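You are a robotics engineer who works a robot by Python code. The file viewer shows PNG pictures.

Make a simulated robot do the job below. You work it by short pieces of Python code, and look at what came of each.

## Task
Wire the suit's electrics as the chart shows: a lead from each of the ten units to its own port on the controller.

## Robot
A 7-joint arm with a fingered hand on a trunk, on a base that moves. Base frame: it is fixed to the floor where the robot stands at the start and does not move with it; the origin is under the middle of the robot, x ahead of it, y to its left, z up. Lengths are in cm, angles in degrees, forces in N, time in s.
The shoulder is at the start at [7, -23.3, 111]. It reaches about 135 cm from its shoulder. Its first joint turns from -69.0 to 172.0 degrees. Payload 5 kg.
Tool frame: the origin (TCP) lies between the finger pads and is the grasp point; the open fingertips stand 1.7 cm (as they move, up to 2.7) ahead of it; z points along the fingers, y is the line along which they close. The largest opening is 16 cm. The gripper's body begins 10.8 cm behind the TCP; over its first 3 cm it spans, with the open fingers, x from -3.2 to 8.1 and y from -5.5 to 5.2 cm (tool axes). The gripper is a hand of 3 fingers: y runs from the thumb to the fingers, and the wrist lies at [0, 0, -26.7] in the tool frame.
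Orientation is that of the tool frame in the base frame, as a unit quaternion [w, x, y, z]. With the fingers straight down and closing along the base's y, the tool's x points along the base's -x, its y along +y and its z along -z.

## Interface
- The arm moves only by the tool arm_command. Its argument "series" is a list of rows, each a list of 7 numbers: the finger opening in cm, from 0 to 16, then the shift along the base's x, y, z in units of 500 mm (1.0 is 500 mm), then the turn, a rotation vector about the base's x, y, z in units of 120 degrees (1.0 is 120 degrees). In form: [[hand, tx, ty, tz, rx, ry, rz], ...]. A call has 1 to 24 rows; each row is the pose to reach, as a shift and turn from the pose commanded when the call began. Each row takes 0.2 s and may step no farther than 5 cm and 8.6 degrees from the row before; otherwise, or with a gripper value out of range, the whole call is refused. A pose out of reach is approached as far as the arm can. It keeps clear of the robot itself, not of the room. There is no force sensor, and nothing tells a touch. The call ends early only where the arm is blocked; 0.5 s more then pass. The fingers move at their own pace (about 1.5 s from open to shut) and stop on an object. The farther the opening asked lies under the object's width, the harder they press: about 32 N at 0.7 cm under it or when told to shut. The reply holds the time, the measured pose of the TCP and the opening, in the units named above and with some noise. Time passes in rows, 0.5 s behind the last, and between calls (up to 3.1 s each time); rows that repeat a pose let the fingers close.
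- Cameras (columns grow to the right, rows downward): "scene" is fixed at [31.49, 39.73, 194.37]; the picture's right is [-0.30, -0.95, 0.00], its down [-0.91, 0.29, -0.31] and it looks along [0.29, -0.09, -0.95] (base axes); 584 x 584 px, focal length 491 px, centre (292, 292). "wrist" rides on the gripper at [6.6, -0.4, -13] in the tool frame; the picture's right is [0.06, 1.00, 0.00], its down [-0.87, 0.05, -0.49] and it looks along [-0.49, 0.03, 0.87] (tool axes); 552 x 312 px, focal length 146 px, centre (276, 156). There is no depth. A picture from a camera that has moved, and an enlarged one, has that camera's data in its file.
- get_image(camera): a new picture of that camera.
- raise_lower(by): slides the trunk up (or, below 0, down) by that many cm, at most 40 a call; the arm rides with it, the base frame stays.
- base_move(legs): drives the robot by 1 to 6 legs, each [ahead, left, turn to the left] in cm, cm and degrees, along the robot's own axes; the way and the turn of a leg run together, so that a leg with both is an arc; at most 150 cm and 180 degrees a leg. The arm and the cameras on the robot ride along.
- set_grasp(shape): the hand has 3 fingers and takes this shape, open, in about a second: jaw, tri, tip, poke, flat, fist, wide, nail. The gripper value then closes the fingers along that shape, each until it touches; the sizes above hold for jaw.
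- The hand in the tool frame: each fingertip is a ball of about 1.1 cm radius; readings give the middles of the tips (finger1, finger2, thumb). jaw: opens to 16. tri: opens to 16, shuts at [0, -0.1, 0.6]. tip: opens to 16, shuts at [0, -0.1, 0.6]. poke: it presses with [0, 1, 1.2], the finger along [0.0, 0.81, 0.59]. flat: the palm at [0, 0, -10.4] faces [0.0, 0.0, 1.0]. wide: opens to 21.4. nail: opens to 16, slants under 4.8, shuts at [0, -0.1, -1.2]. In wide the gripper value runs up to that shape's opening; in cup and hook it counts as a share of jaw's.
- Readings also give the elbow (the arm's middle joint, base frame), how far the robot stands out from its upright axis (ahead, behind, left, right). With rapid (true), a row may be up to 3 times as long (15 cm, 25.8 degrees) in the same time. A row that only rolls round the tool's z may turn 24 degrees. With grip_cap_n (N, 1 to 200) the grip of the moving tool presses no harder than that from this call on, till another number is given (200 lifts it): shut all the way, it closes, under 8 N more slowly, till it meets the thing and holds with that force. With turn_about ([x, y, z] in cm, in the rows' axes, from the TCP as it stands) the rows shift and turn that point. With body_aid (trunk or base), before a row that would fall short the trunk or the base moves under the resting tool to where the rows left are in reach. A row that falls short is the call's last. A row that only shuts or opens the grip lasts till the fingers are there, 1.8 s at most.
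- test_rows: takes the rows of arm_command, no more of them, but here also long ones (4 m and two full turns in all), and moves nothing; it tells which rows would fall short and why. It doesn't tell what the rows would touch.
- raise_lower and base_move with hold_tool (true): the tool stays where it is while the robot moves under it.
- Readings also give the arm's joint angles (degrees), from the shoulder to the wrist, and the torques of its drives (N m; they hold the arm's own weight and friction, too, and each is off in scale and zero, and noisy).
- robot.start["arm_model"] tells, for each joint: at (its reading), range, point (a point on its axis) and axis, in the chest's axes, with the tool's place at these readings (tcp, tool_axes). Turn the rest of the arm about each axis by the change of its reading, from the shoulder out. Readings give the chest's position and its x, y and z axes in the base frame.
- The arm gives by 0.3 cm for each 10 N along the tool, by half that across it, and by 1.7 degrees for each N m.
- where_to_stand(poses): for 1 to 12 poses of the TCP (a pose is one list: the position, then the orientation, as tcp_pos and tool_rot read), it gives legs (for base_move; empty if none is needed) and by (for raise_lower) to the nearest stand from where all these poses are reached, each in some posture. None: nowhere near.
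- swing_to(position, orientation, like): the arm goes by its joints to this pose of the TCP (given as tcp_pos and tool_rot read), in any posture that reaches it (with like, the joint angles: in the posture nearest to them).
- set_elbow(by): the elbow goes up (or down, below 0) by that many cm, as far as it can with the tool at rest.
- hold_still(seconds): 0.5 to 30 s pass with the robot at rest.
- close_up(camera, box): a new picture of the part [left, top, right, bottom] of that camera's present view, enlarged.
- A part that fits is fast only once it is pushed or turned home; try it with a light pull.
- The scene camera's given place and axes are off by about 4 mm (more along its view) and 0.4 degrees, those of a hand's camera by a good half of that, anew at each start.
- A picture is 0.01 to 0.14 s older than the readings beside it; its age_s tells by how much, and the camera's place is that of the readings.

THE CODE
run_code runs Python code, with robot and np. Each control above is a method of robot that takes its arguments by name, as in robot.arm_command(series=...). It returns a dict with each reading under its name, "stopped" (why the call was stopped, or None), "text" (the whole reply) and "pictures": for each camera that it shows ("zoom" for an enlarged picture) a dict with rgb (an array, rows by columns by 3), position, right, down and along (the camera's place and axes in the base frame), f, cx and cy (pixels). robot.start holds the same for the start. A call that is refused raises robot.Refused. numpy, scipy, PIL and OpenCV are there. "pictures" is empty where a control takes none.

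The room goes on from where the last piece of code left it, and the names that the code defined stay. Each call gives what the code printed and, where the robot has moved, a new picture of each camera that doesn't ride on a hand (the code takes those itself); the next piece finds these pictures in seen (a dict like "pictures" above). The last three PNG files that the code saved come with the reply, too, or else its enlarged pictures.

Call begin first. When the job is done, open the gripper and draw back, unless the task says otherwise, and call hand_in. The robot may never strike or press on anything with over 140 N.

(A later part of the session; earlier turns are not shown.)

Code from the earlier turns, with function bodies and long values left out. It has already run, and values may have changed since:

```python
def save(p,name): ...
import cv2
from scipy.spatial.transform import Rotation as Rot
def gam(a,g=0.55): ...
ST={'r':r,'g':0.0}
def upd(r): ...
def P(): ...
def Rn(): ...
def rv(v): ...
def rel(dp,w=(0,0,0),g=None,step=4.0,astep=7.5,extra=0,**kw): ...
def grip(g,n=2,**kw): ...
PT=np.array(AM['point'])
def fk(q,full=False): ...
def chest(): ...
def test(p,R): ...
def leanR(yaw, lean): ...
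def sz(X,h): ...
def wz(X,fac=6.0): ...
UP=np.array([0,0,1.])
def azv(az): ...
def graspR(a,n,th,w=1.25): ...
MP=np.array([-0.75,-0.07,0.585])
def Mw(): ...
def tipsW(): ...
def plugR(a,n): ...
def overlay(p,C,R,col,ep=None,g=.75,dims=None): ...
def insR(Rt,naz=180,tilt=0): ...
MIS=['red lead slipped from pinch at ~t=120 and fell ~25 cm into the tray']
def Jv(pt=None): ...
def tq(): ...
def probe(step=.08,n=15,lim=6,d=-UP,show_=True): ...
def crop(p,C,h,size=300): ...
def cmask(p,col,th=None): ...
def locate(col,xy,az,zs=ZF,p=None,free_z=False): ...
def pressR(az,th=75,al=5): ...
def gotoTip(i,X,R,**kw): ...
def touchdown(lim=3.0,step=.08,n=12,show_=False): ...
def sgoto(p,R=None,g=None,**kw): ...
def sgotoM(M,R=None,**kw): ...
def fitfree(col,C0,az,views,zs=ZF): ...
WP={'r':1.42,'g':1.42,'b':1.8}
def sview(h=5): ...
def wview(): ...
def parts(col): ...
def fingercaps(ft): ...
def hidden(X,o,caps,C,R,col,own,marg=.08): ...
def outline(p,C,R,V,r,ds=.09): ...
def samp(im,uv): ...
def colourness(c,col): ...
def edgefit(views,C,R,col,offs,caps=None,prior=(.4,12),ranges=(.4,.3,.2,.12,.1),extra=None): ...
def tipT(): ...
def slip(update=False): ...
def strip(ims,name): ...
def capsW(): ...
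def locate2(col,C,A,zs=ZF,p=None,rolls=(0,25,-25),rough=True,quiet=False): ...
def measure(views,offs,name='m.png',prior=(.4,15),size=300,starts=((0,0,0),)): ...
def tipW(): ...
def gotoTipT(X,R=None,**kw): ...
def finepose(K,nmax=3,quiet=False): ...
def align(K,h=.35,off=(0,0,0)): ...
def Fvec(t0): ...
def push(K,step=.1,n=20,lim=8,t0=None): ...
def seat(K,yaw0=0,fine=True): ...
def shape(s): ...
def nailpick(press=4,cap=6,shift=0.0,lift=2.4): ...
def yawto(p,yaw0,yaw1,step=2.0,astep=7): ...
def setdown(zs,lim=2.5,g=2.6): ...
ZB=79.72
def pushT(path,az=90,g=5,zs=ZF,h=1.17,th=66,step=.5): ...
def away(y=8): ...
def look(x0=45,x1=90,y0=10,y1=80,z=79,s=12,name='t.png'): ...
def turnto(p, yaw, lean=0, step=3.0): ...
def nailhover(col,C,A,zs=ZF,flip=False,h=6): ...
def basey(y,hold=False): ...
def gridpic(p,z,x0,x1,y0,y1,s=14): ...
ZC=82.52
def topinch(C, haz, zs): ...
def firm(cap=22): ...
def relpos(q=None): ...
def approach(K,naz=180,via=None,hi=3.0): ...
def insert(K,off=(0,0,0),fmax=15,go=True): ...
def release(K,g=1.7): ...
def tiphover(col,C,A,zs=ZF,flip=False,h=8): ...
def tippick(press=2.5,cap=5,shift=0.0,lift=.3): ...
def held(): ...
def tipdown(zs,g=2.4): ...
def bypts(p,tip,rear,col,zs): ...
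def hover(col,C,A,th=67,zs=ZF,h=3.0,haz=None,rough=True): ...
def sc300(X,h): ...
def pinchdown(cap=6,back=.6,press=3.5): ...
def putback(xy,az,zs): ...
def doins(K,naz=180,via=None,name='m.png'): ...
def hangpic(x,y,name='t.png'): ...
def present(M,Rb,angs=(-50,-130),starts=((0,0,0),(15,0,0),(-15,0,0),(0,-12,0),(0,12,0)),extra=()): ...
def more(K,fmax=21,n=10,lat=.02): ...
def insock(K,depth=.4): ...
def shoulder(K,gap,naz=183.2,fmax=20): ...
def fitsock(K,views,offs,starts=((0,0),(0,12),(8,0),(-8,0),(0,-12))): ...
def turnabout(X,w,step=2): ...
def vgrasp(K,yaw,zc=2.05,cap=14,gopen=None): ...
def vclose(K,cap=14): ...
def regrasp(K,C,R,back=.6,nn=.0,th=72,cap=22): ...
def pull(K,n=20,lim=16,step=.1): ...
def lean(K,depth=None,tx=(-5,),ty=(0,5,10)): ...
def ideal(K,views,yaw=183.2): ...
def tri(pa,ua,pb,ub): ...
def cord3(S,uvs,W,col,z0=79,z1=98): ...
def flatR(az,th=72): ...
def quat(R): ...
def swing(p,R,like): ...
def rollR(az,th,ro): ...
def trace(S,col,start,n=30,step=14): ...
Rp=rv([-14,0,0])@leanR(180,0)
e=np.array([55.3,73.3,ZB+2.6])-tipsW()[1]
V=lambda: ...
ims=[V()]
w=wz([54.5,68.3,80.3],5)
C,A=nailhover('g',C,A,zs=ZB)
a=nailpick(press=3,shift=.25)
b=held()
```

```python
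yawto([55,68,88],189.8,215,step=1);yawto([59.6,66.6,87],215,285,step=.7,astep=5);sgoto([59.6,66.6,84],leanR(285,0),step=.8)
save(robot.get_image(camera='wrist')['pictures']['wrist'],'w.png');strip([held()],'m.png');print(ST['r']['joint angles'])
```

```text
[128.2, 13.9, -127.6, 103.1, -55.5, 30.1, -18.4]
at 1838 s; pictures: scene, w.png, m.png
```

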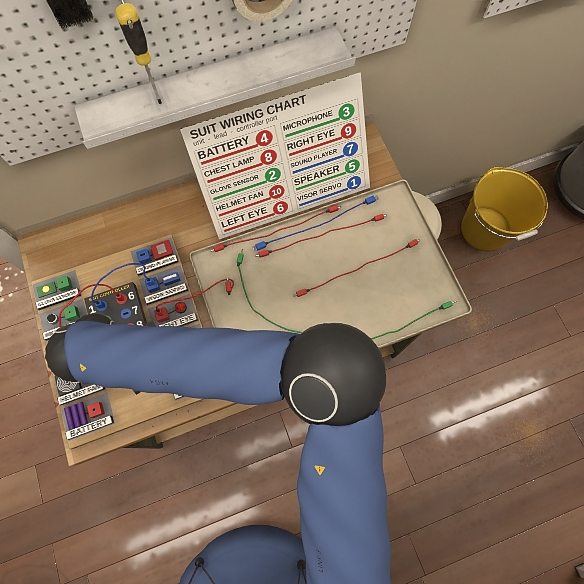

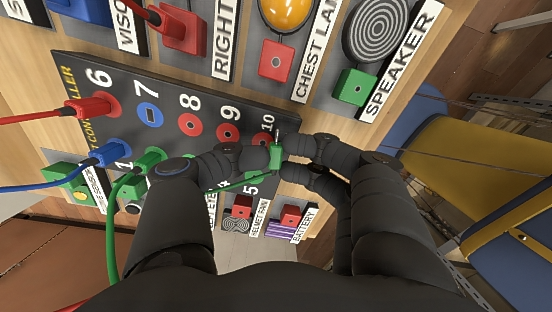

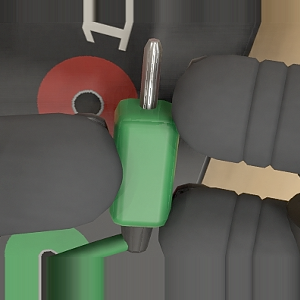

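```python
sgoto([60.2,66.8,83.4],leanR(285,0),step=.6);o=probe(.12,18,2.5,show_=False);print(o[-3:],tipsW()[:,2]);rel([0,0,.15])
ims=[held()]
for g in (2.0,3.0,4.2):
    grip(g,3);upd(robot.hold_still(seconds=1));ims.append(held())
strip(ims,'m.png')
```

```text
[(81.58, 0.3), (81.57, 0.4), (81.51, 0.4)] [83.42 83.41 83.54]
at 1859 s; pictures: scene, m.png
```

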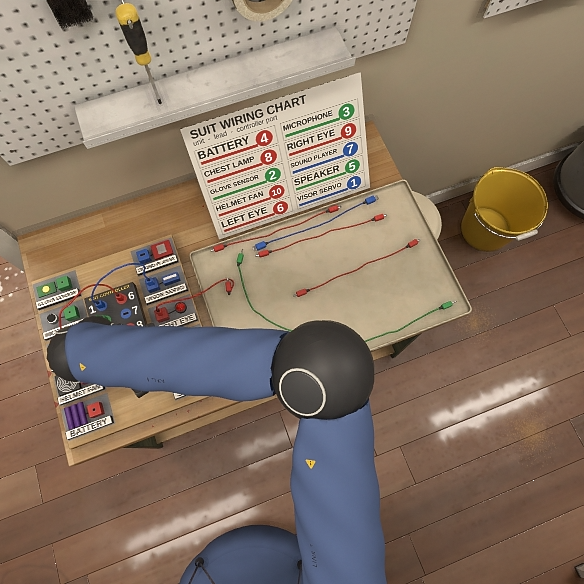

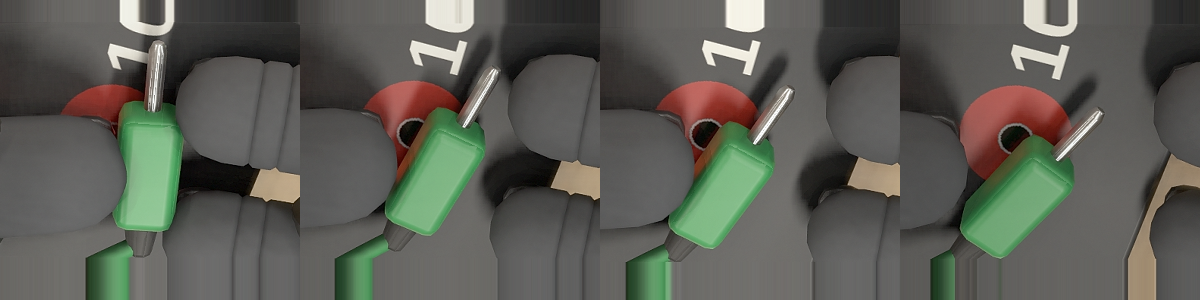

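```python
rel([0.3,-1.2,1.0],step=.4);rel([0,-2,3],step=.7);rel([0,-2,5],step=1.2);upd(robot.hold_still(seconds=1))
W=wz([62,68,84],2);save(W,'w.png');away(20);S=sz([65,69,84],11);save(S,'m.png')
```

```text
at 1870 s; pictures: scene, w.png, m.png
```

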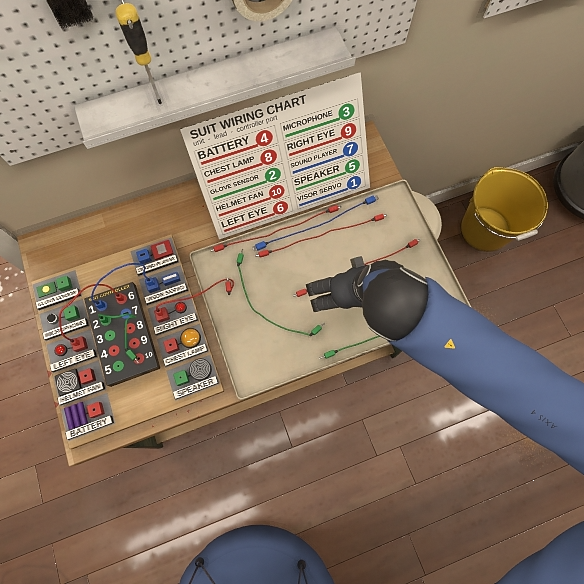

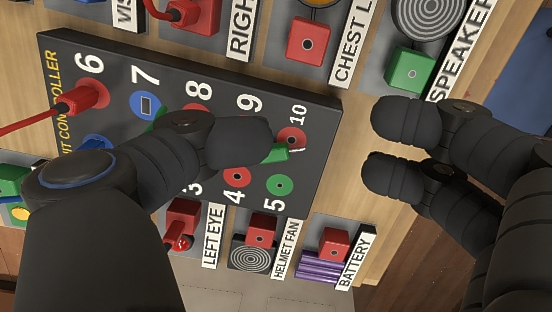

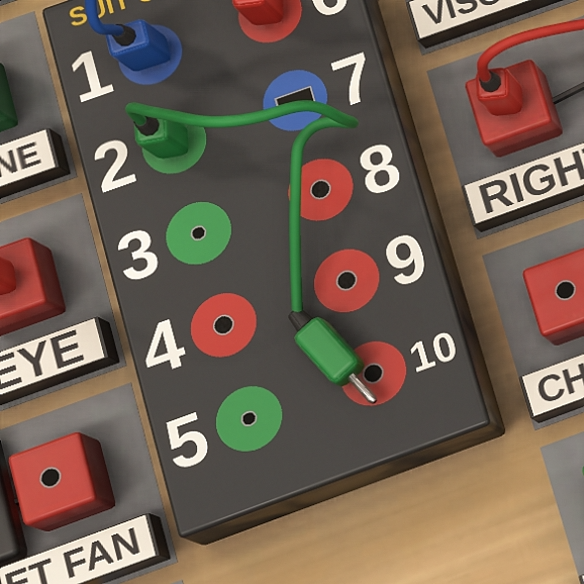

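```python
C,A=locate2('g',[62.3,68.5],200,ZC,p=S);A%=360
shape('tip');grip(5,1);turnto([60,66,103],180,0,step=4)
R=graspR(azv(A),UP,25,1.42);print(R.round(2))
sgotoM([C[0]-1.5,C[1]-.5,ZC+11],R,step=2)
C,A=hover('g',C,A,th=25,zs=ZC,rough=False);print(ST['r']['joint angles'])
strip([ST['loc']],'m.png');save(robot.get_image(camera='wrist')['pictures']['wrist'],'w.png')
```

```text
plug g [62.22 68.23 83.18] az -154.0 roll -2 err 0.035
[[-0.56 -0.73 -0.4 ]
 [-0.75  0.65 -0.14]
 [ 0.36  0.22 -0.91]]
plug g [61.69 68.46 83.18] az -136.4 roll -3 err 0.069
[127.7, -5.4, -143.5, 77.1, -66.2, 68.8, 13.3]
at 1881 s; pictures: scene, m.png, w.png
```

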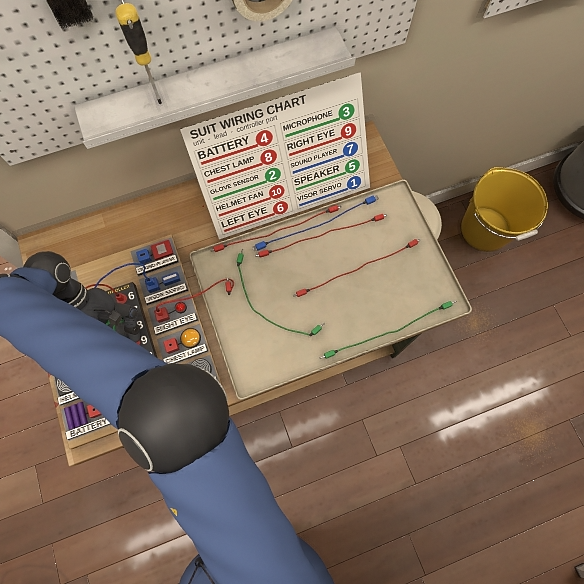

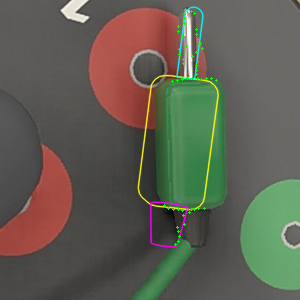

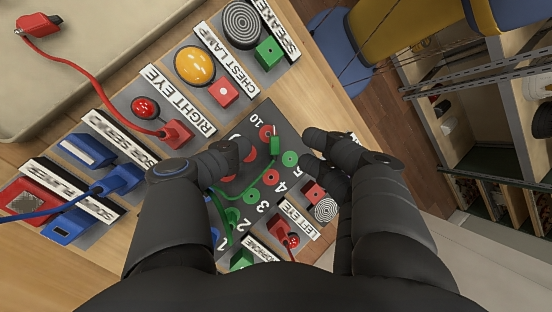

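```python
w=wz([61.7,68.7,83.1],5);C,A=locate2('g',[61.6,68.7,83.15],-130,ZC,p=w,rough=False,rolls=(0,));A%=360
strip([ST['loc']],'m.png');save(wz([65,69,85],2.2),'w.png');print(tipsW())
```

```text
plug g [61.5  68.66 83.18] az -127.0 roll 3 err 0.021
[[58.74 69.22 88.79]
 [60.49 71.41 87.73]
 [64.79 65.71 86.81]]
at 1881 s; pictures: m.png, w.png
```

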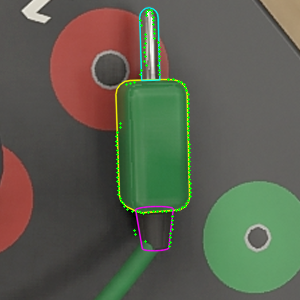

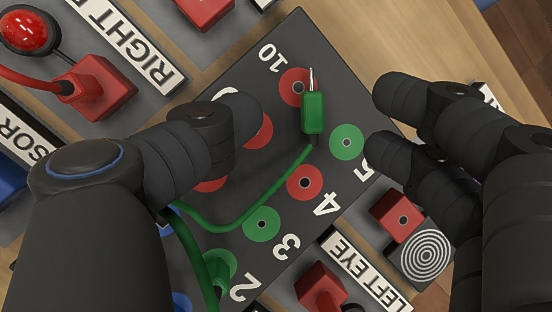

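```python
rel([-1.5,-1,5],step=1.2)
Rp=rv([18,0,0])@leanR(180,8);gotoTip(2,[60.5,64.5,ZC+9],Rp,step=2,astep=6)
w=wz([61.7,68.7,83.1],5);save(w,'w.png');C,A=locate2('g',[61.8,68.5],220,ZC,p=w);A%=360;strip([ST['loc']],'m.png');print(ST['r']['joint angles'])
```

```text
plug g [61.56 68.62 83.21] az -127.2 roll -5 err 0.025
[123.8, 29.8, -110.8, 108.9, -57.0, 21.0, 86.7]
at 1886 s; pictures: scene, w.png, m.png
```

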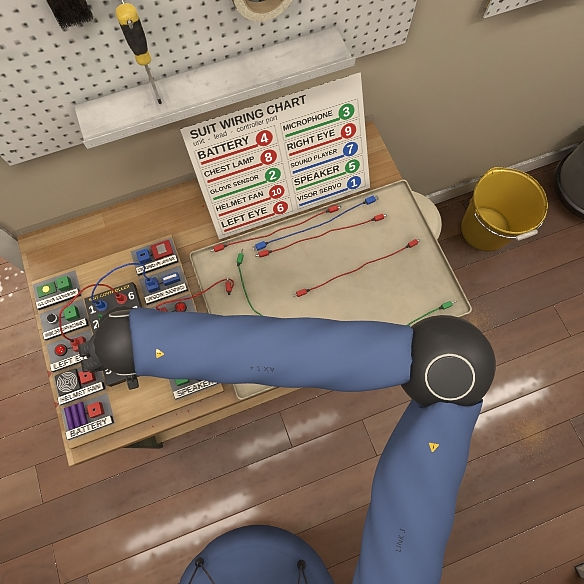

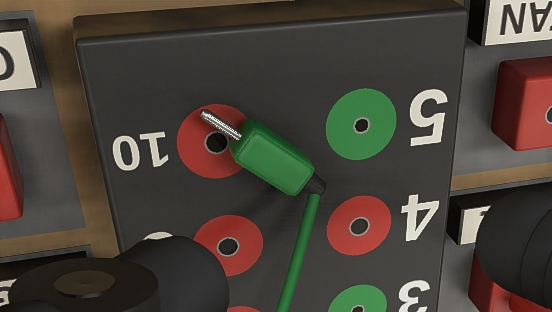

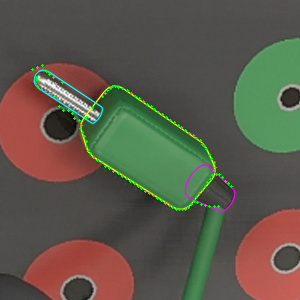

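```python
p0=np.array([61.4,65.3,ZC+2.2]);gotoTip(2,p0,Rp,step=1.2);e=p0-tipsW()[2];rel(e*.7+[0,0,-.95],step=.4);print(tipsW())
V=lambda:gam(crop(wz([61.5,69,83.1],4),[61.5,69,83.1],4.5,300)['rgb'],.75)
ims=[]
for d in ([-1.2,1.1,0],[-.6,1.3,0],[-.1,1.3,0]):
    rel(d,step=.3);ims.append(V())
print(tipsW()[2]);strip(ims,'m.png')
```

```text
[[59.92 72.12 85.61]
 [62.88 71.92 86.03]
 [61.35 65.28 83.87]]
[59.34 68.92 84.  ]
at 1893 s; pictures: scene, m.png
```

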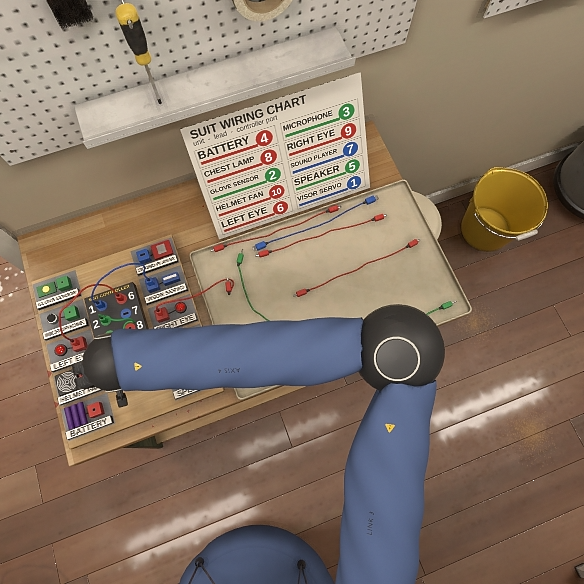

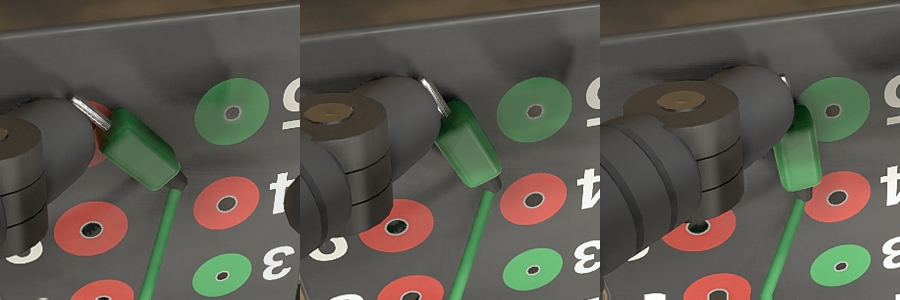

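```python
rel([0,.8,0],step=.3);rel([-.2,-.7,.3],step=.4);rel([-1,0,7],step=1.5)
w=wz([61.4,70.7,83.1],5);C,A=locate2('g',[61.4,70.7,83.15],168,ZC,p=w,rough=False,rolls=(0,));A%=360;l=ST['loc']
R=graspR(azv(A),UP,23,1.42);sgotoM([C[0]-2.5,C[1],ZC+9],R,step=1.5,astep=5)
w=wz(C,5);C,A=locate2('g',C,A,ZC,p=w,rough=False,rolls=(0,));A%=360
strip([l,ST['loc']],'m.png');save(robot.get_image(camera='wrist')['pictures']['wrist'],'w.png')
```

```text
plug g [61.77 70.7  83.2 ] az 179.0 roll 5 err 0.064
plug g [61.75 70.71 83.17] az -178.6 roll 2 err 0.050
at 1899 s; pictures: scene, m.png, w.png
```

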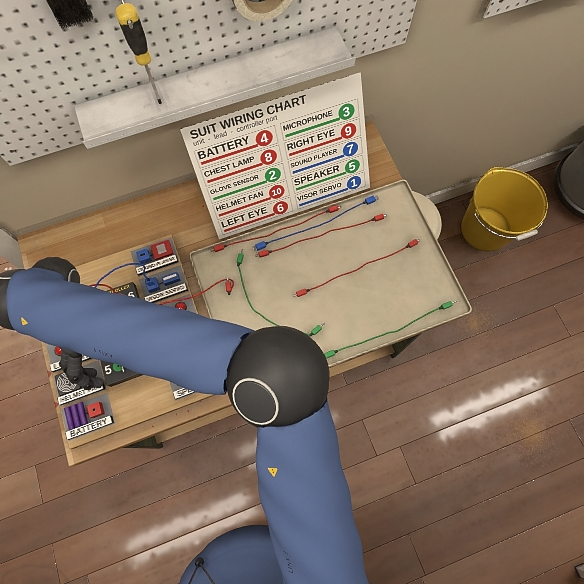

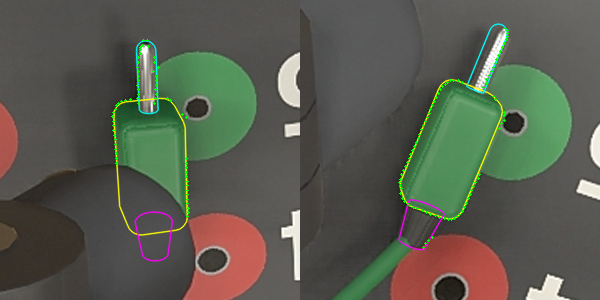

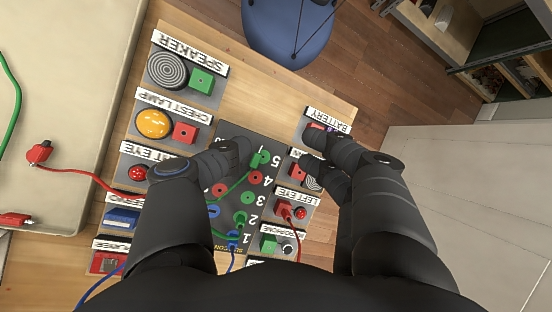

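```python
grip(3.6,2);C,A=hover('g',C,A,th=23,zs=ZC,haz=172,rough=False);l=ST['loc']
ST['pick']['A']%=360
_l2=locate2
def locate2(*a,**k):
    C,A=_l2(*a,**k);A0=a[2];return C,A0+(A-A0+180)%360-180
try:
    pinchdown(back=.5,cap=6)
except Exception as e: print('ERR',e)
b=gam(crop(wz(Mw(),6),Mw(),3.2,300)['rgb'],.75)
strip([l,ST['loc'],ST['pre'],b],'m.png');save(robot.get_image(camera='wrist')['pictures']['wrist'],'w.png');print(ST['r']['joint angles'])
```

```text
plug g [61.73 70.69 83.16] az -178.8 roll 1 err 0.046
ERR stopped high [(84.15, 0.1), (84.15, 0.1), (84.0, -0.1), (84.02, 0.2), (83.99, -0.3), (83.97, -0.3), (84.06, 0.0), (84.05, -0.0), (83.98, 0.2), (84.0, 0.7), (84.01, 0.6), (84.0, 0.7)] [62.35 70.69 83.62]
[119.0, 9.1, -124.9, 81.9, -66.9, 54.8, 53.7]
at 1912 s; pictures: scene, m.png, w.png
```

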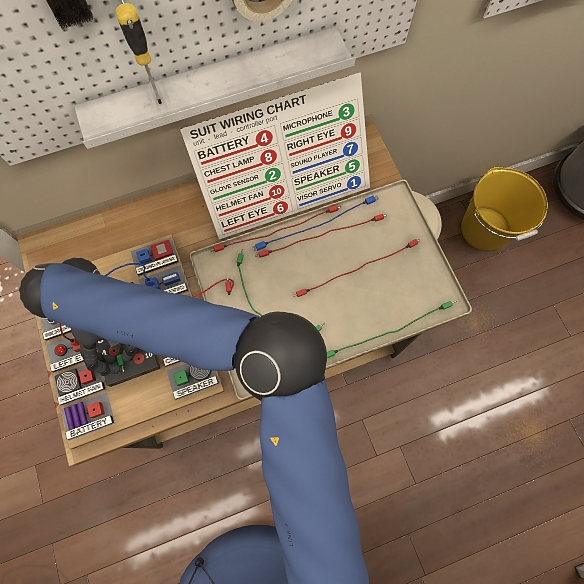

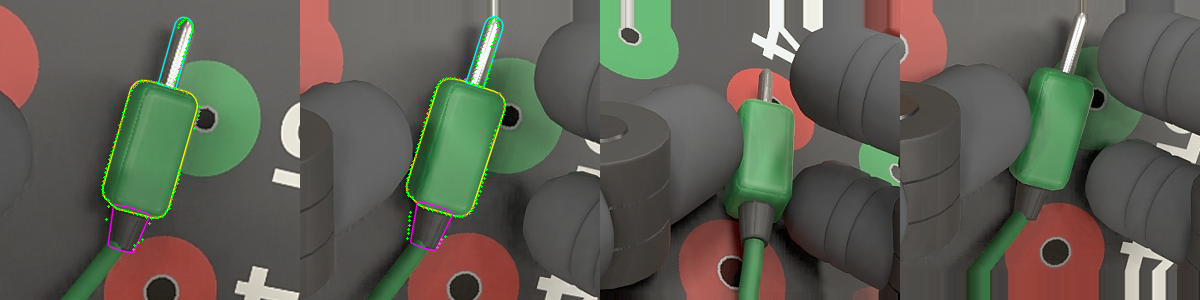

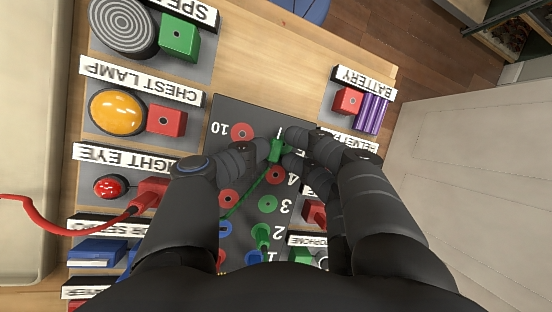

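```python
print(tipsW(),Mw());rel([0,0,.7]);grip(1.9,3);print(tipsW(),Mw())
w=wz(Mw(),6);C,A=locate2('g',C,A,ZC,p=w,rough=False,rolls=(0,));l=ST['loc']
M=np.array([C[0],C[1],ZC+1.1])-.5*azv(A);mid=tipsW()[1:].mean(0);print(M,mid)
rel((M-mid)*[.8,.8,0]);o=probe(.1,12,3);print(tipsW())
strip([l,gam(crop(wz(Mw(),6),Mw(),3.2,300)['rgb'],.75)],'m.png')
```

```text
[[59.72 71.77 85.13]
 [62.38 72.7  84.13]
 [61.94 69.02 84.04]] [62.18 70.73 84.  ]
[[59.58 72.06 85.3 ]
 [62.24 73.05 84.27]
 [62.09 68.29 83.94]] [62.19 70.76 84.16]
plug g [61.86 70.82 83.18] az -178.9 roll 3 err 0.045
[62.36 70.83 83.62] [62.16 70.67 84.1 ]
[(84.11, -0.4), (83.92, -0.4), (83.91, -0.5), (83.9, -0.4), (83.95, -0.1), (84.04, -0.3), (84.02, -0.3), (84.03, -0.5), (84.02, -0.3), (84.0, -0.3), (83.99, -0.5), (83.98, -0.9)]
[[59.8  71.99 85.09]
 [62.48 72.94 84.06]
 [62.28 68.57 84.08]]
at 1920 s; pictures: scene, m.png
```

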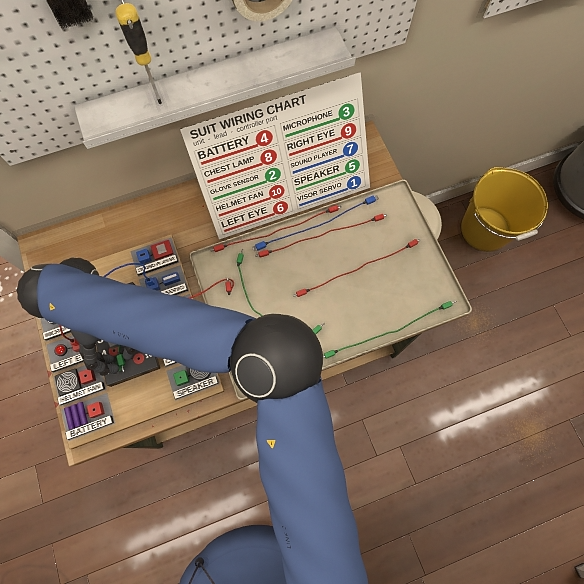

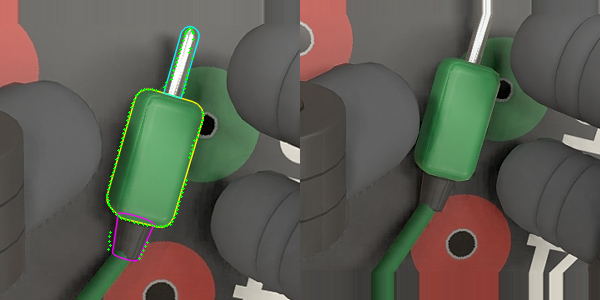

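```python
t_a=tq();z_a=Mw()[2];rel([0,0,1.6],step=.5);print(z_a,Mw()[2],tq()-t_a)
import types
def used_globals(f,seen=None):
    out=set()
    def walk(co):
        for n in co.co_names:
            if n in globals():out.add(n)
        for k in co.co_consts:
            if isinstance(k,types.CodeType):walk(k)
    walk(f.__code__);return out
allg={}
for n_,f_ in list(globals().items()):
    if isinstance(f_,types.FunctionType) and f_.__globals__ is globals():
        for g_ in used_globals(f_):
            if not isinstance(globals()[g_],(types.FunctionType,types.ModuleType,type)):allg.setdefault(g_,[]).append(n_)
for k_,v_ in allg.items():print(k_,v_[:8])
```

```text
83.9779163175854 84.27979206372379 [25.62  7.11  4.96 -4.69 -3.77  2.3   0.7 ]
robot ['zoom', 'rel', 'grip', 'test', 'szoom', 'wzoom', 'survey', 'topview']
ST ['upd', 'P', 'Rn', 'rel', 'goto', 'grip', 'show', 'chest']
AX ['fk']
PT ['fk']
R0 ['fk']
T0 ['fk']
AT ['fk']
RG ['ik', 'iks', 'rep']
SOCK ['findhole', 'survey', '_fh', 'lean', 'res4', 'finepose', 'align', 'push']
COL ['findhole', '_fh', 'lean', 'seat', 'release', 'insock', 'shoulder', 'fitsock']
OBS ['survey', 'res', 'res2', 'res3']
PIN ['lean', 'overlay', 'parts', 'hidden', 'tipT', 'slip', 'push', 'approach']
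DIM ['lean', 'fitplug', 'overlay', 'locate', 'pinchdown', 'measure', 'parts', 'hidden']
CP ['lean', 'wtool', 'finepose', 'seat', 'insock']
UP ['lean', 'insR', 'pressR', 'hover', 'pinchdown', 'seat', 'pushT', 'topinch']
CM ['lean', 'wtool', 'finepose', 'seat', 'insock']
KS ['res', 'res2', 'res3']
CM0 ['res2', 'avgcam', 'sview']
NP ['res2', 'res3']
CP0 ['res2', 'avgcam', 'sview']
HE ['wfix']
SO ['res4']
SE ['sfix']
CUBE ['sil_dist', 'overlay', 'parts']
rng ['iks']
MP ['Mw', 'gotoM', 'Jv', 'sgotoM', 'pinchdown', 'shoulder']
TN ['Fz', 'Fvec']
WP ['hover', 'pinchdown', 'regrasp']
log ['edgefit']
USED ['finepose', 'release']
at 1922 s; pictures: scene
```

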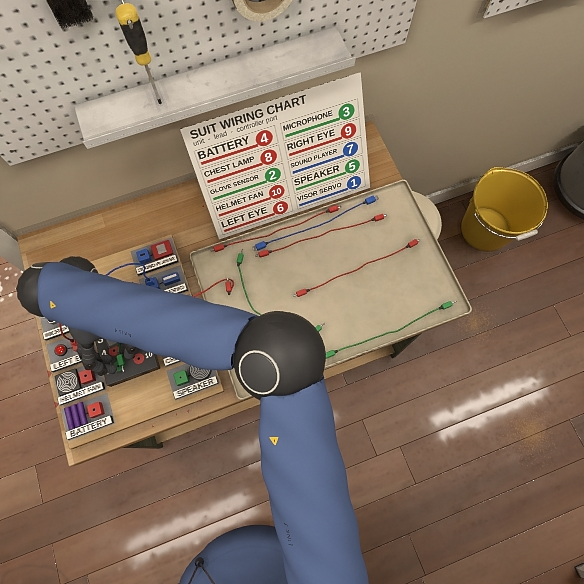

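```python
print(robot.start['arm_model']['tcp'],PT[0],np.array(robot.start['arm_model']['point'][0]))
T0=np.array(robot.start['arm_model']['tcp'],float)
c_,C_=chest();t_=fk(ST['r']['joint angles'],True)[0];print(c_+C_@t_,P())
print((Jv()@UP).round(3))
PROT={k:np.copy(globals()[k]) for k in ['AX','PT','R0','T0','AT','RG','CP','UP','CM','CM0','CP0','CUBE','MP','TN']}
def chk():
    for k,v in PROT.items(): assert np.shape(globals()[k])==v.shape and np.allclose(globals()[k],v),k
MIS.append('force estimate broken for a while: fingertips pressed controller top with ~35 N')
Pa,Ra=finepose('4');print(Pa-P(),tipsW())
```

```text
[65.44, -19.86, -4.64] [  6.57 -14.1    0.13] [  6.57 -14.1    0.13]
[61.6  71.09 85.48] [61.9  70.78 85.08]
[ 0.7   0.13  0.34 -0.22 -0.01  0.1  -0.  ]
 fine ['4', '5', '3', '10', 'chest'] [-0.02  0.    0.03] cost 4.6
[-0.01  0.01  0.06] [[59.75 72.3  85.42]
 [62.42 73.29 84.4 ]
 [62.39 68.3  84.03]]
at 1922 s; pictures: 3123_zoom.png, 3124_zoom.png, 3125_zoom.png
```

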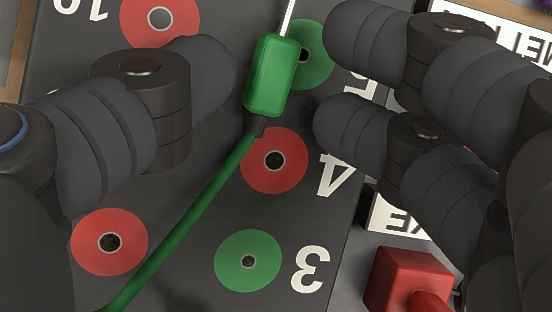

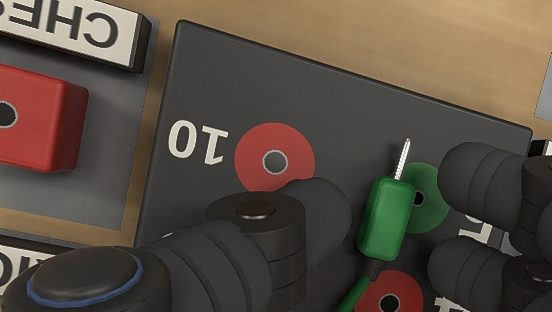

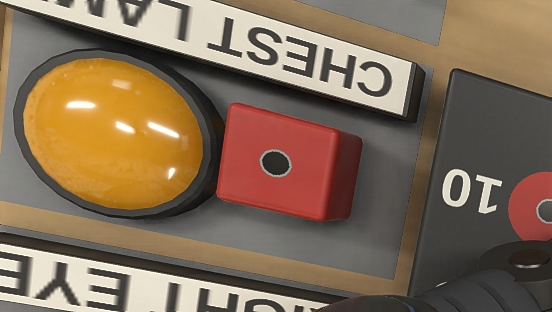

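```python
rel([0,0,.4]);grip(1.5,3)
w=wz(Mw(),6);C,A=locate2('g',C,181,ZC,p=w,rough=False,rolls=(0,))
M=np.array([C[0],C[1],ZC+1.1])-.45*azv(A);mid=tipsW()[1:].mean(0);print(M,mid)
turnabout(mid,[-4,0,4]);mid=tipsW()[1:].mean(0);rel((M-mid)*[.8,.8,0]);o=probe(.1,12,2.5);print(tipsW())
a=gam(crop(wz(Mw(),6),Mw(),3.2,300)['rgb'],.75)
grip(0,5,grip_cap_n=4);print(tipsW(),ST['r']['fingertips'])
b=gam(crop(wz(Mw(),6),Mw(),3.2,300)['rgb'],.75);strip([a,b],'m.png')
```

```text
plug g [61.79 70.75 83.15] az -176.9 roll -1 err 0.057
[62.24 70.77 83.62] [62.32 70.9  84.55]
[(84.49, 0.5), (84.46, 0.9), (84.21, 0.7), (84.1, -0.5), (84.11, 1.0), (84.0, 0.8), (83.98, 0.5), (83.78, 2.4), (83.83, 6.1)]
[[59.88 71.64 84.81]
 [62.51 72.72 83.89]
 [62.3  68.63 83.89]]
[[60.11 70.48 84.74]
 [62.34 72.56 83.85]
 [62.14 69.26 84.15]] [[1.56, 0.5, 0.61], [-1.41, 1.62, 0.63], [0.01, -1.37, 0.37]]
at 1932 s; pictures: scene, m.png
```

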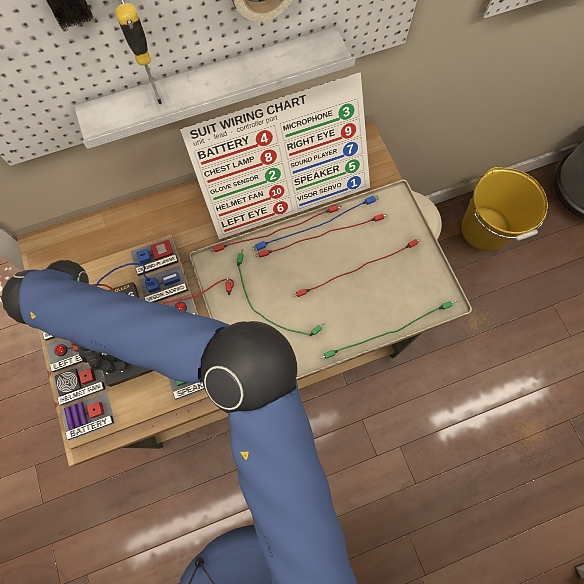

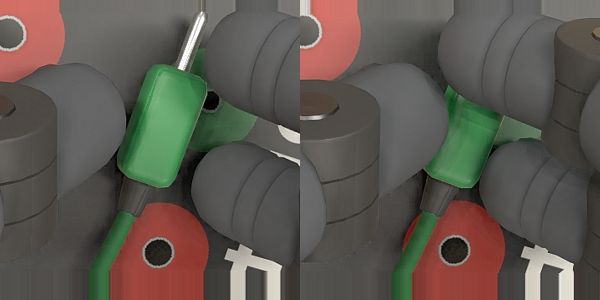

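```python
H=lambda:gam(crop(wz(Mw(),6),Mw(),3.2,300)['rgb'],.75)
rel([0,0,.45],step=.2);ims=[H()];print(tipsW()[1:],ST['r']['fingertips'])
mid=tipsW()[1:].mean(0);turnabout(mid,[0,0,-20],step=3);ims.append(H());print(tipsW()[1:],ST['r']['fingertips'])
strip(ims,'m.png')
```

```text
[[62.36 72.43 84.07]
 [62.03 69.33 84.42]] [[1.48, 0.48, 0.47], [-1.41, 1.62, 0.63], [0.07, -1.13, 0.38]]
[[62.95 72.34 84.04]
 [61.58 69.55 84.42]] [[1.48, 0.48, 0.47], [-1.41, 1.62, 0.63], [0.07, -1.13, 0.38]]
at 1935 s; pictures: scene, m.png
```

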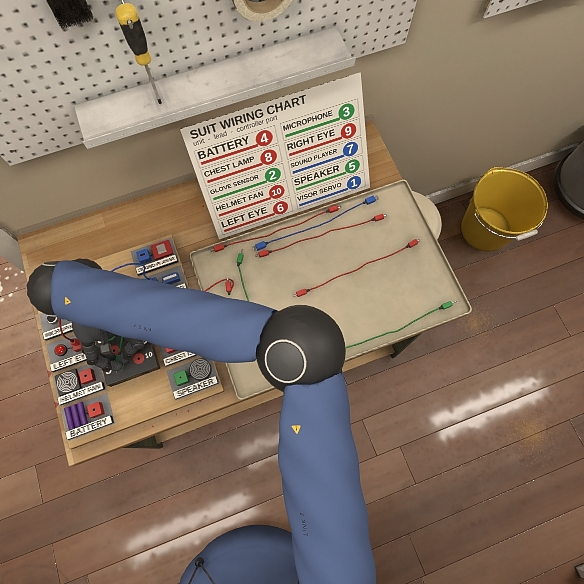

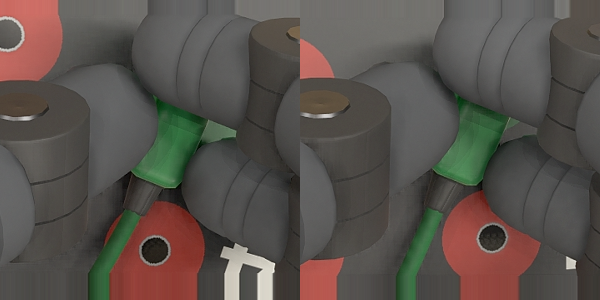

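```python
ims=[]
for i in range(3):
    mid=tipsW()[1:].mean(0);turnabout(mid,[0,0,-20],step=3);ims.append(H())
t=tipsW();print(t,ST['r']['fingertips'],ST['r']['joint angles']);print('pinch az',np.degrees(np.arctan2(*(t[1]-t[2])[1::-1]))+90)
strip(ims,'m.png');save(robot.get_image(camera='wrist')['pictures']['wrist'],'w.png')
```

```text
[[61.26 72.81 85.06]
 [63.64 71.09 84.04]
 [60.54 70.89 84.42]] [[1.48, 0.48, 0.47], [-1.41, 1.62, 0.63], [0.07, -1.13, 0.38]] [107.9, 28.4, -100.7, 100.0, -63.6, 23.9, 138.8]
pinch az 93.60911556766087
at 1940 s; pictures: scene, m.png, w.png
```

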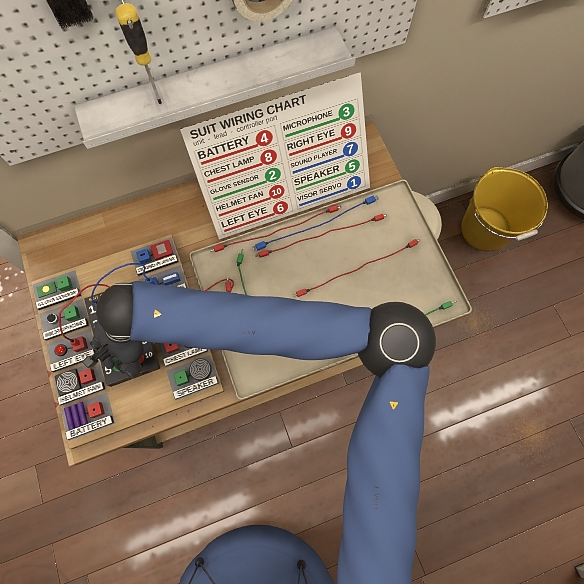

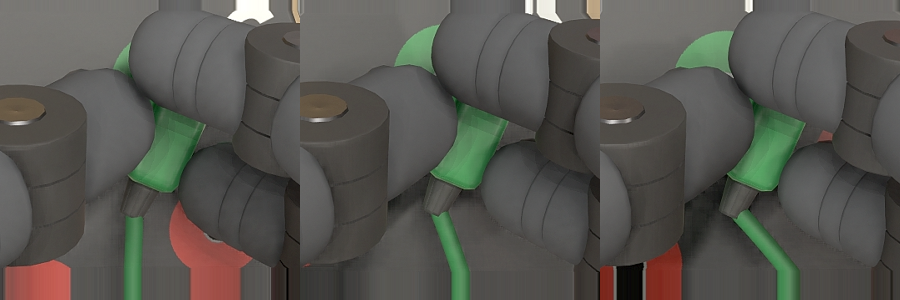

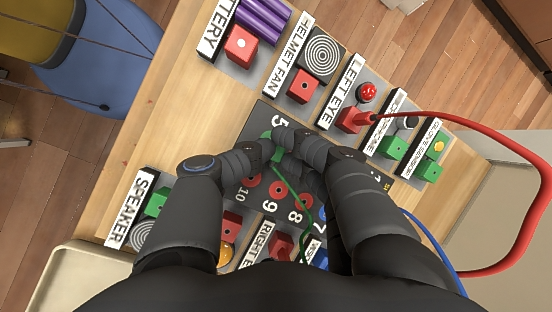

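```python
Rt_=graspR(azv(98),UP,67,1.42);w_=Rot.from_matrix(Rt_@Rn().T).as_rotvec(degrees=True);print(w_)
ims=[]
o=probe(.08,6,2.0,show_=False);print(o[-2:],tipsW()[1:,2])
for i in range(5):
    mid=tipsW()[1:].mean(0);rel([0,0,.08]);turnabout(mid,w_/5,step=2.5);o=probe(.07,6,2.0,show_=False)
    print(i,o[-2:],tipsW()[1:,2],ST['r']['fingertips'][1:]);ims.append(H())
strip(ims,'m.png');save(robot.get_image(camera='wrist')['pictures']['wrist'],'w.png')
```

```text
[44.76  1.62  0.58]
[(83.82, 1.2), (83.9, 2.0)] [83.86 84.24]
0 [(83.78, 1.7), (83.8, 4.6)] [83.8  84.14] [[-1.41, 1.62, 0.63], [0.07, -1.13, 0.38]]
1 [(83.79, 3.2)] [83.86 84.15] [[-1.46, 1.67, 0.56], [0.07, -1.13, 0.38]]
2 [(83.73, 2.3)] [83.8  84.08] [[-1.45, 1.63, 0.59], [0.07, -1.13, 0.38]]
3 [(83.43, 0.0), (83.42, 3.2)] [83.49 83.69] [[-1.45, 1.56, 0.61], [-0.04, -1.07, 0.39]]
4 [(83.37, 1.7), (83.36, 2.4)] [83.32 83.58] [[-1.56, 1.59, 0.75], [0.05, -1.26, 0.42]]
at 1955 s; pictures: scene, m.png, w.png
```

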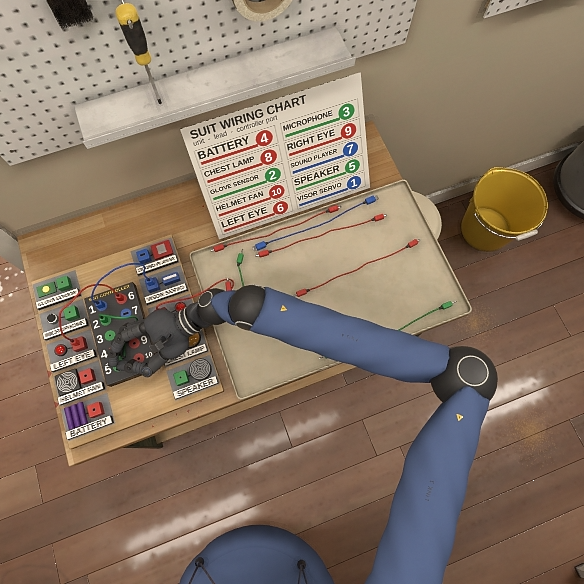

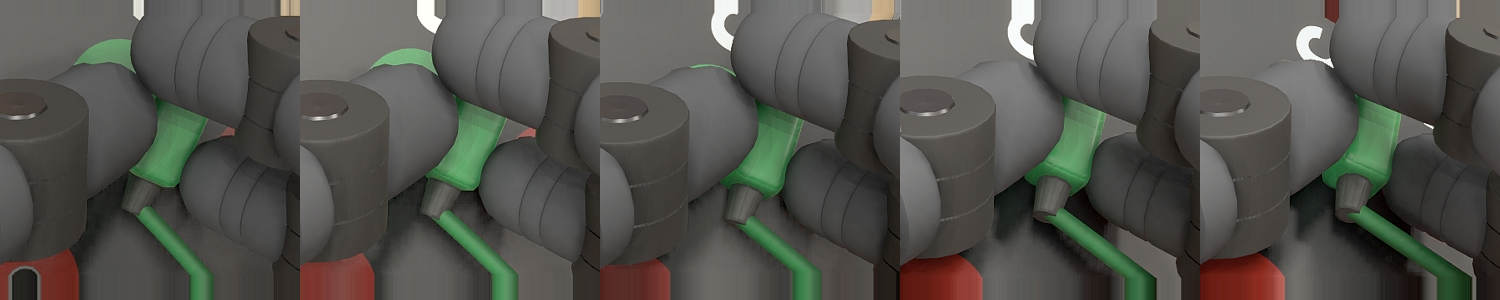

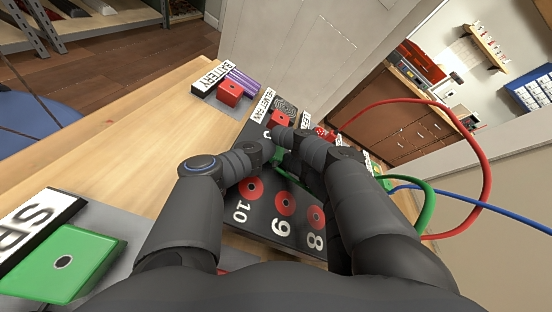

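```python
aa=azv(98);ST['Ct']=MP+[0,.2,0]+Rn().T@(.45*aa-.3*UP);ST['Rt']=Rn().T@plugR(aa,UP);ST['col']='g'
firm();a=H();rel([0,-1,6],step=1.5)
R0_=graspR(azv(90),UP,67,WP['g'])
pics=present(np.array([61.5,65.5,94.5]),R0_,angs=(-65,-125));strip([a]+pics,'m.png')
```

```text
held [[1.49, 0.14, 0.5], [-1.56, 1.59, 0.75], [0.06, -1.12, 0.41]]
tip [0.08 0.56 3.84] moved [-0.1   0.14  0.26] axis [0.39 0.12 0.91] turn [ 4. -0.  1.] offs [-0.02 -0.02  0.03 -0.03  0.   -0.  ] sd [0.04 0.02 0.04 2.63 0.42 0.66] 
 in plug frame (a,b,n): G [0.05 1.38 2.18] F [-0.65 -1.4   0.42] T [-0.56  1.67  0.56]
at 1967 s; pictures: scene, m.png
```

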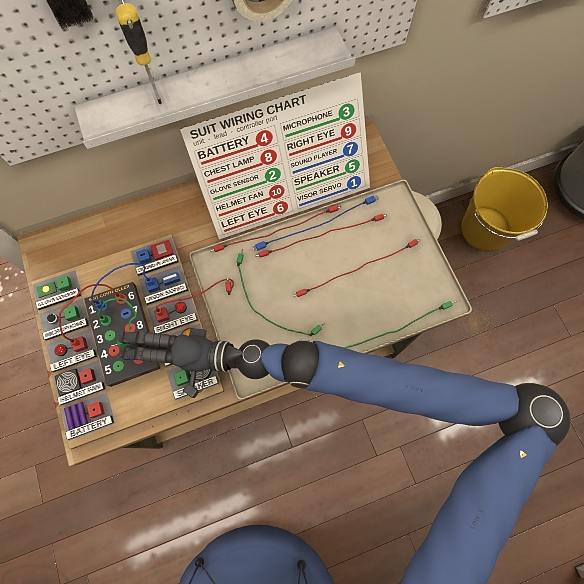

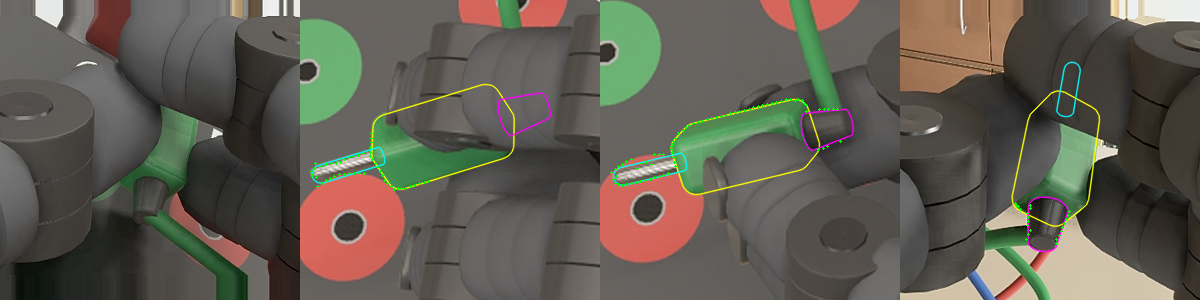

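```python
chk();Ri=insR(ST['Rt'],125)
for X_ in ([63,73,95],[70,81,98],[79,82,97],[85,80.75,88],[85,80.75,81]):print(test(np.array(X_)-Ri@tipT(),Ri)[:30])
gotoTipT([62.5,72,94],Ri,step=2,astep=6);gotoTipT([66,79,97.5],Ri,step=1.5);gotoTipT([76,82,97],Ri,step=1.2)
save(robot.get_image(camera='wrist')['pictures']['wrist'],'w.png');strip([slip()],'m.png');print(ST['r']['joint angles'])
```

```text
every row is in reach
fingerti
every row is in reach
fingerti
every row is in reach
fingerti
every row is in reach
fingerti
every row is in reach
fingerti
slip [ 0.    0.02  0.01  0.29 -0.34 -0.24] tip moves [0.01 0.03 0.  ] [[-1.56, 1.59, 0.75], [0.07, -1.0, 0.41]]
[133.6, -15.5, -133.0, 67.0, -71.0, 38.2, 97.6]
at 1975 s; pictures: scene, w.png, m.png
```

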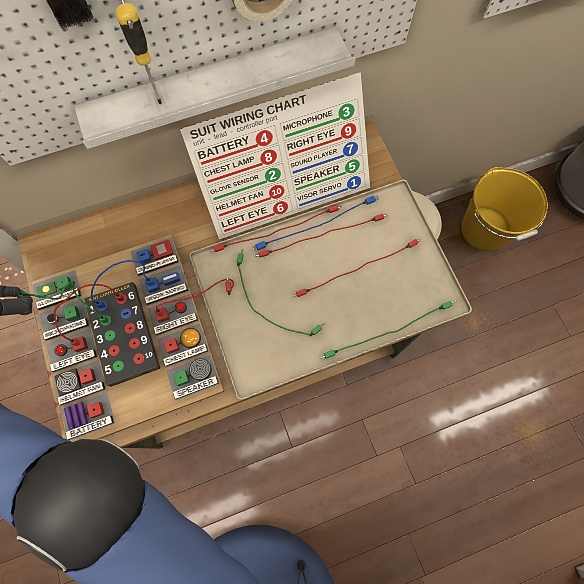

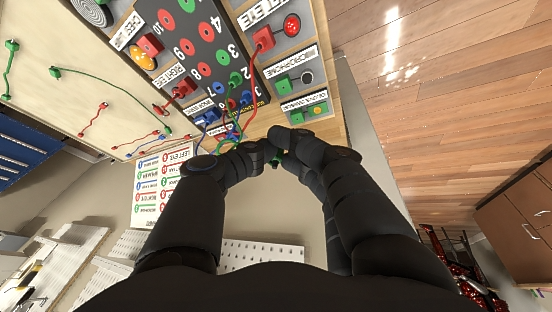

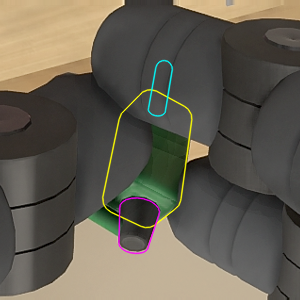

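```python
S=sz([74,76,93],12);save(S,'m.png');W=wz([74,74,91],3);save(W,'w.png')
```

```text
at 1975 s; pictures: m.png, w.png
```

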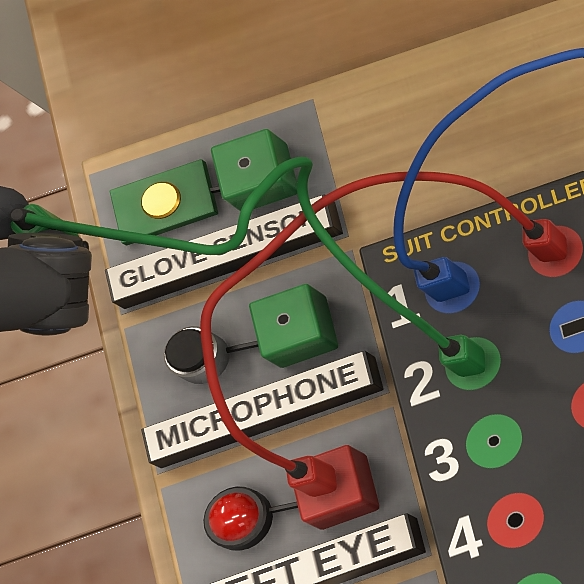

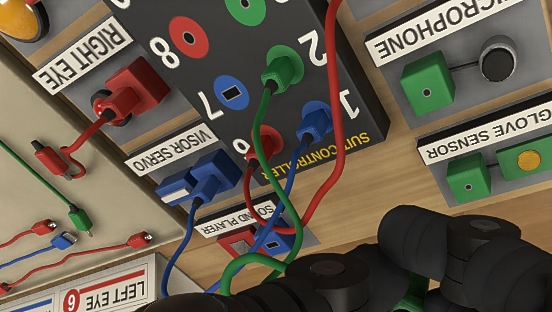

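```python
gotoTipT([82.5,81.5,93],Ri,step=1.2)
a_=approach('glove',125);strip(a_,'m.png');save(robot.get_image(camera='wrist')['pictures']['wrist'],'w.png');print(ST['r']['joint angles']);save(sz([80,77,87],10),'t.png')
```

```text
in-hand change [ 0.07  0.05  0.03 -0.3  -3.22 -0.32] tip [ 0.05 -0.03  0.22]
[117.3, -18.1, -135.6, 53.0, -72.8, 27.8, 91.3]
at 1981 s; pictures: scene, m.png, w.png, t.png
```

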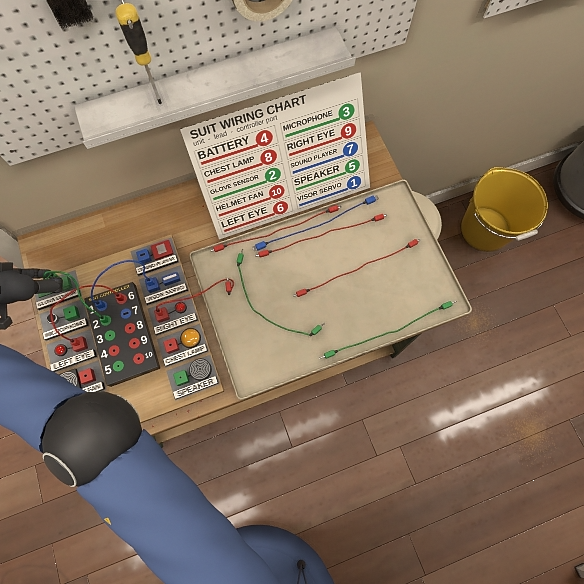

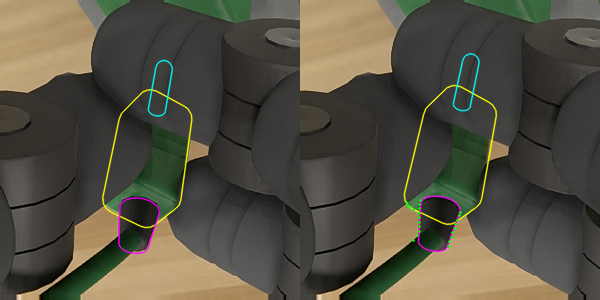

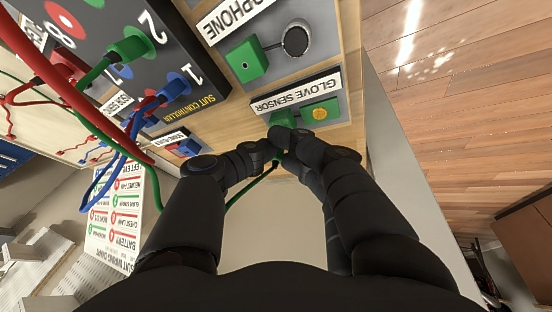

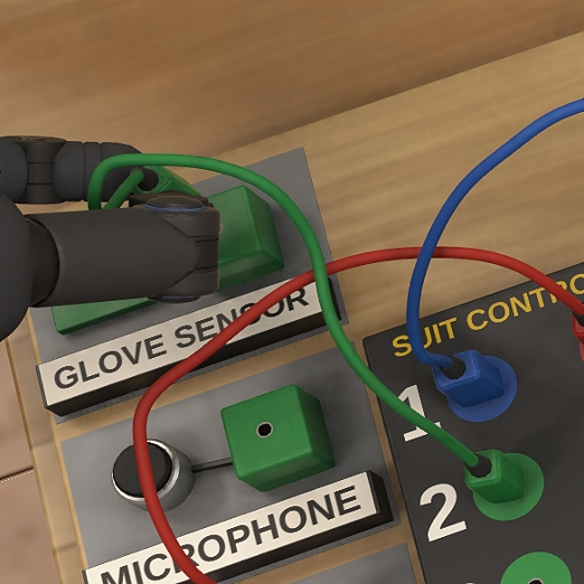

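```python
Cc_=ST['Ct']-1.3*ST['Rt'][:,0]
q0=crop(ST['views'][-1],Cc_,1.6,400);q1=crop(wview(),Cc_,1.6,400)
def nrm(im):return gam(im,.6)
g0=cv2.cvtColor(nrm(q0['rgb']),cv2.COLOR_RGB2GRAY);g1=cv2.cvtColor(nrm(q1['rgb']),cv2.COLOR_RGB2GRAY)
mix=np.stack([g0,g1,g1],2)
strip([overlay(q0,ST['Ct'],ST['Rt'],'g',g=.6),overlay(q1,ST['Ct'],ST['Rt'],'g',g=.6),mix],'m.png');print(ST['r']['fingertips'])
```

```text
[[1.55, 0.09, 0.57], [-1.56, 1.59, 0.75], [0.07, -1.0, 0.41]]
at 1981 s; pictures: m.png
```

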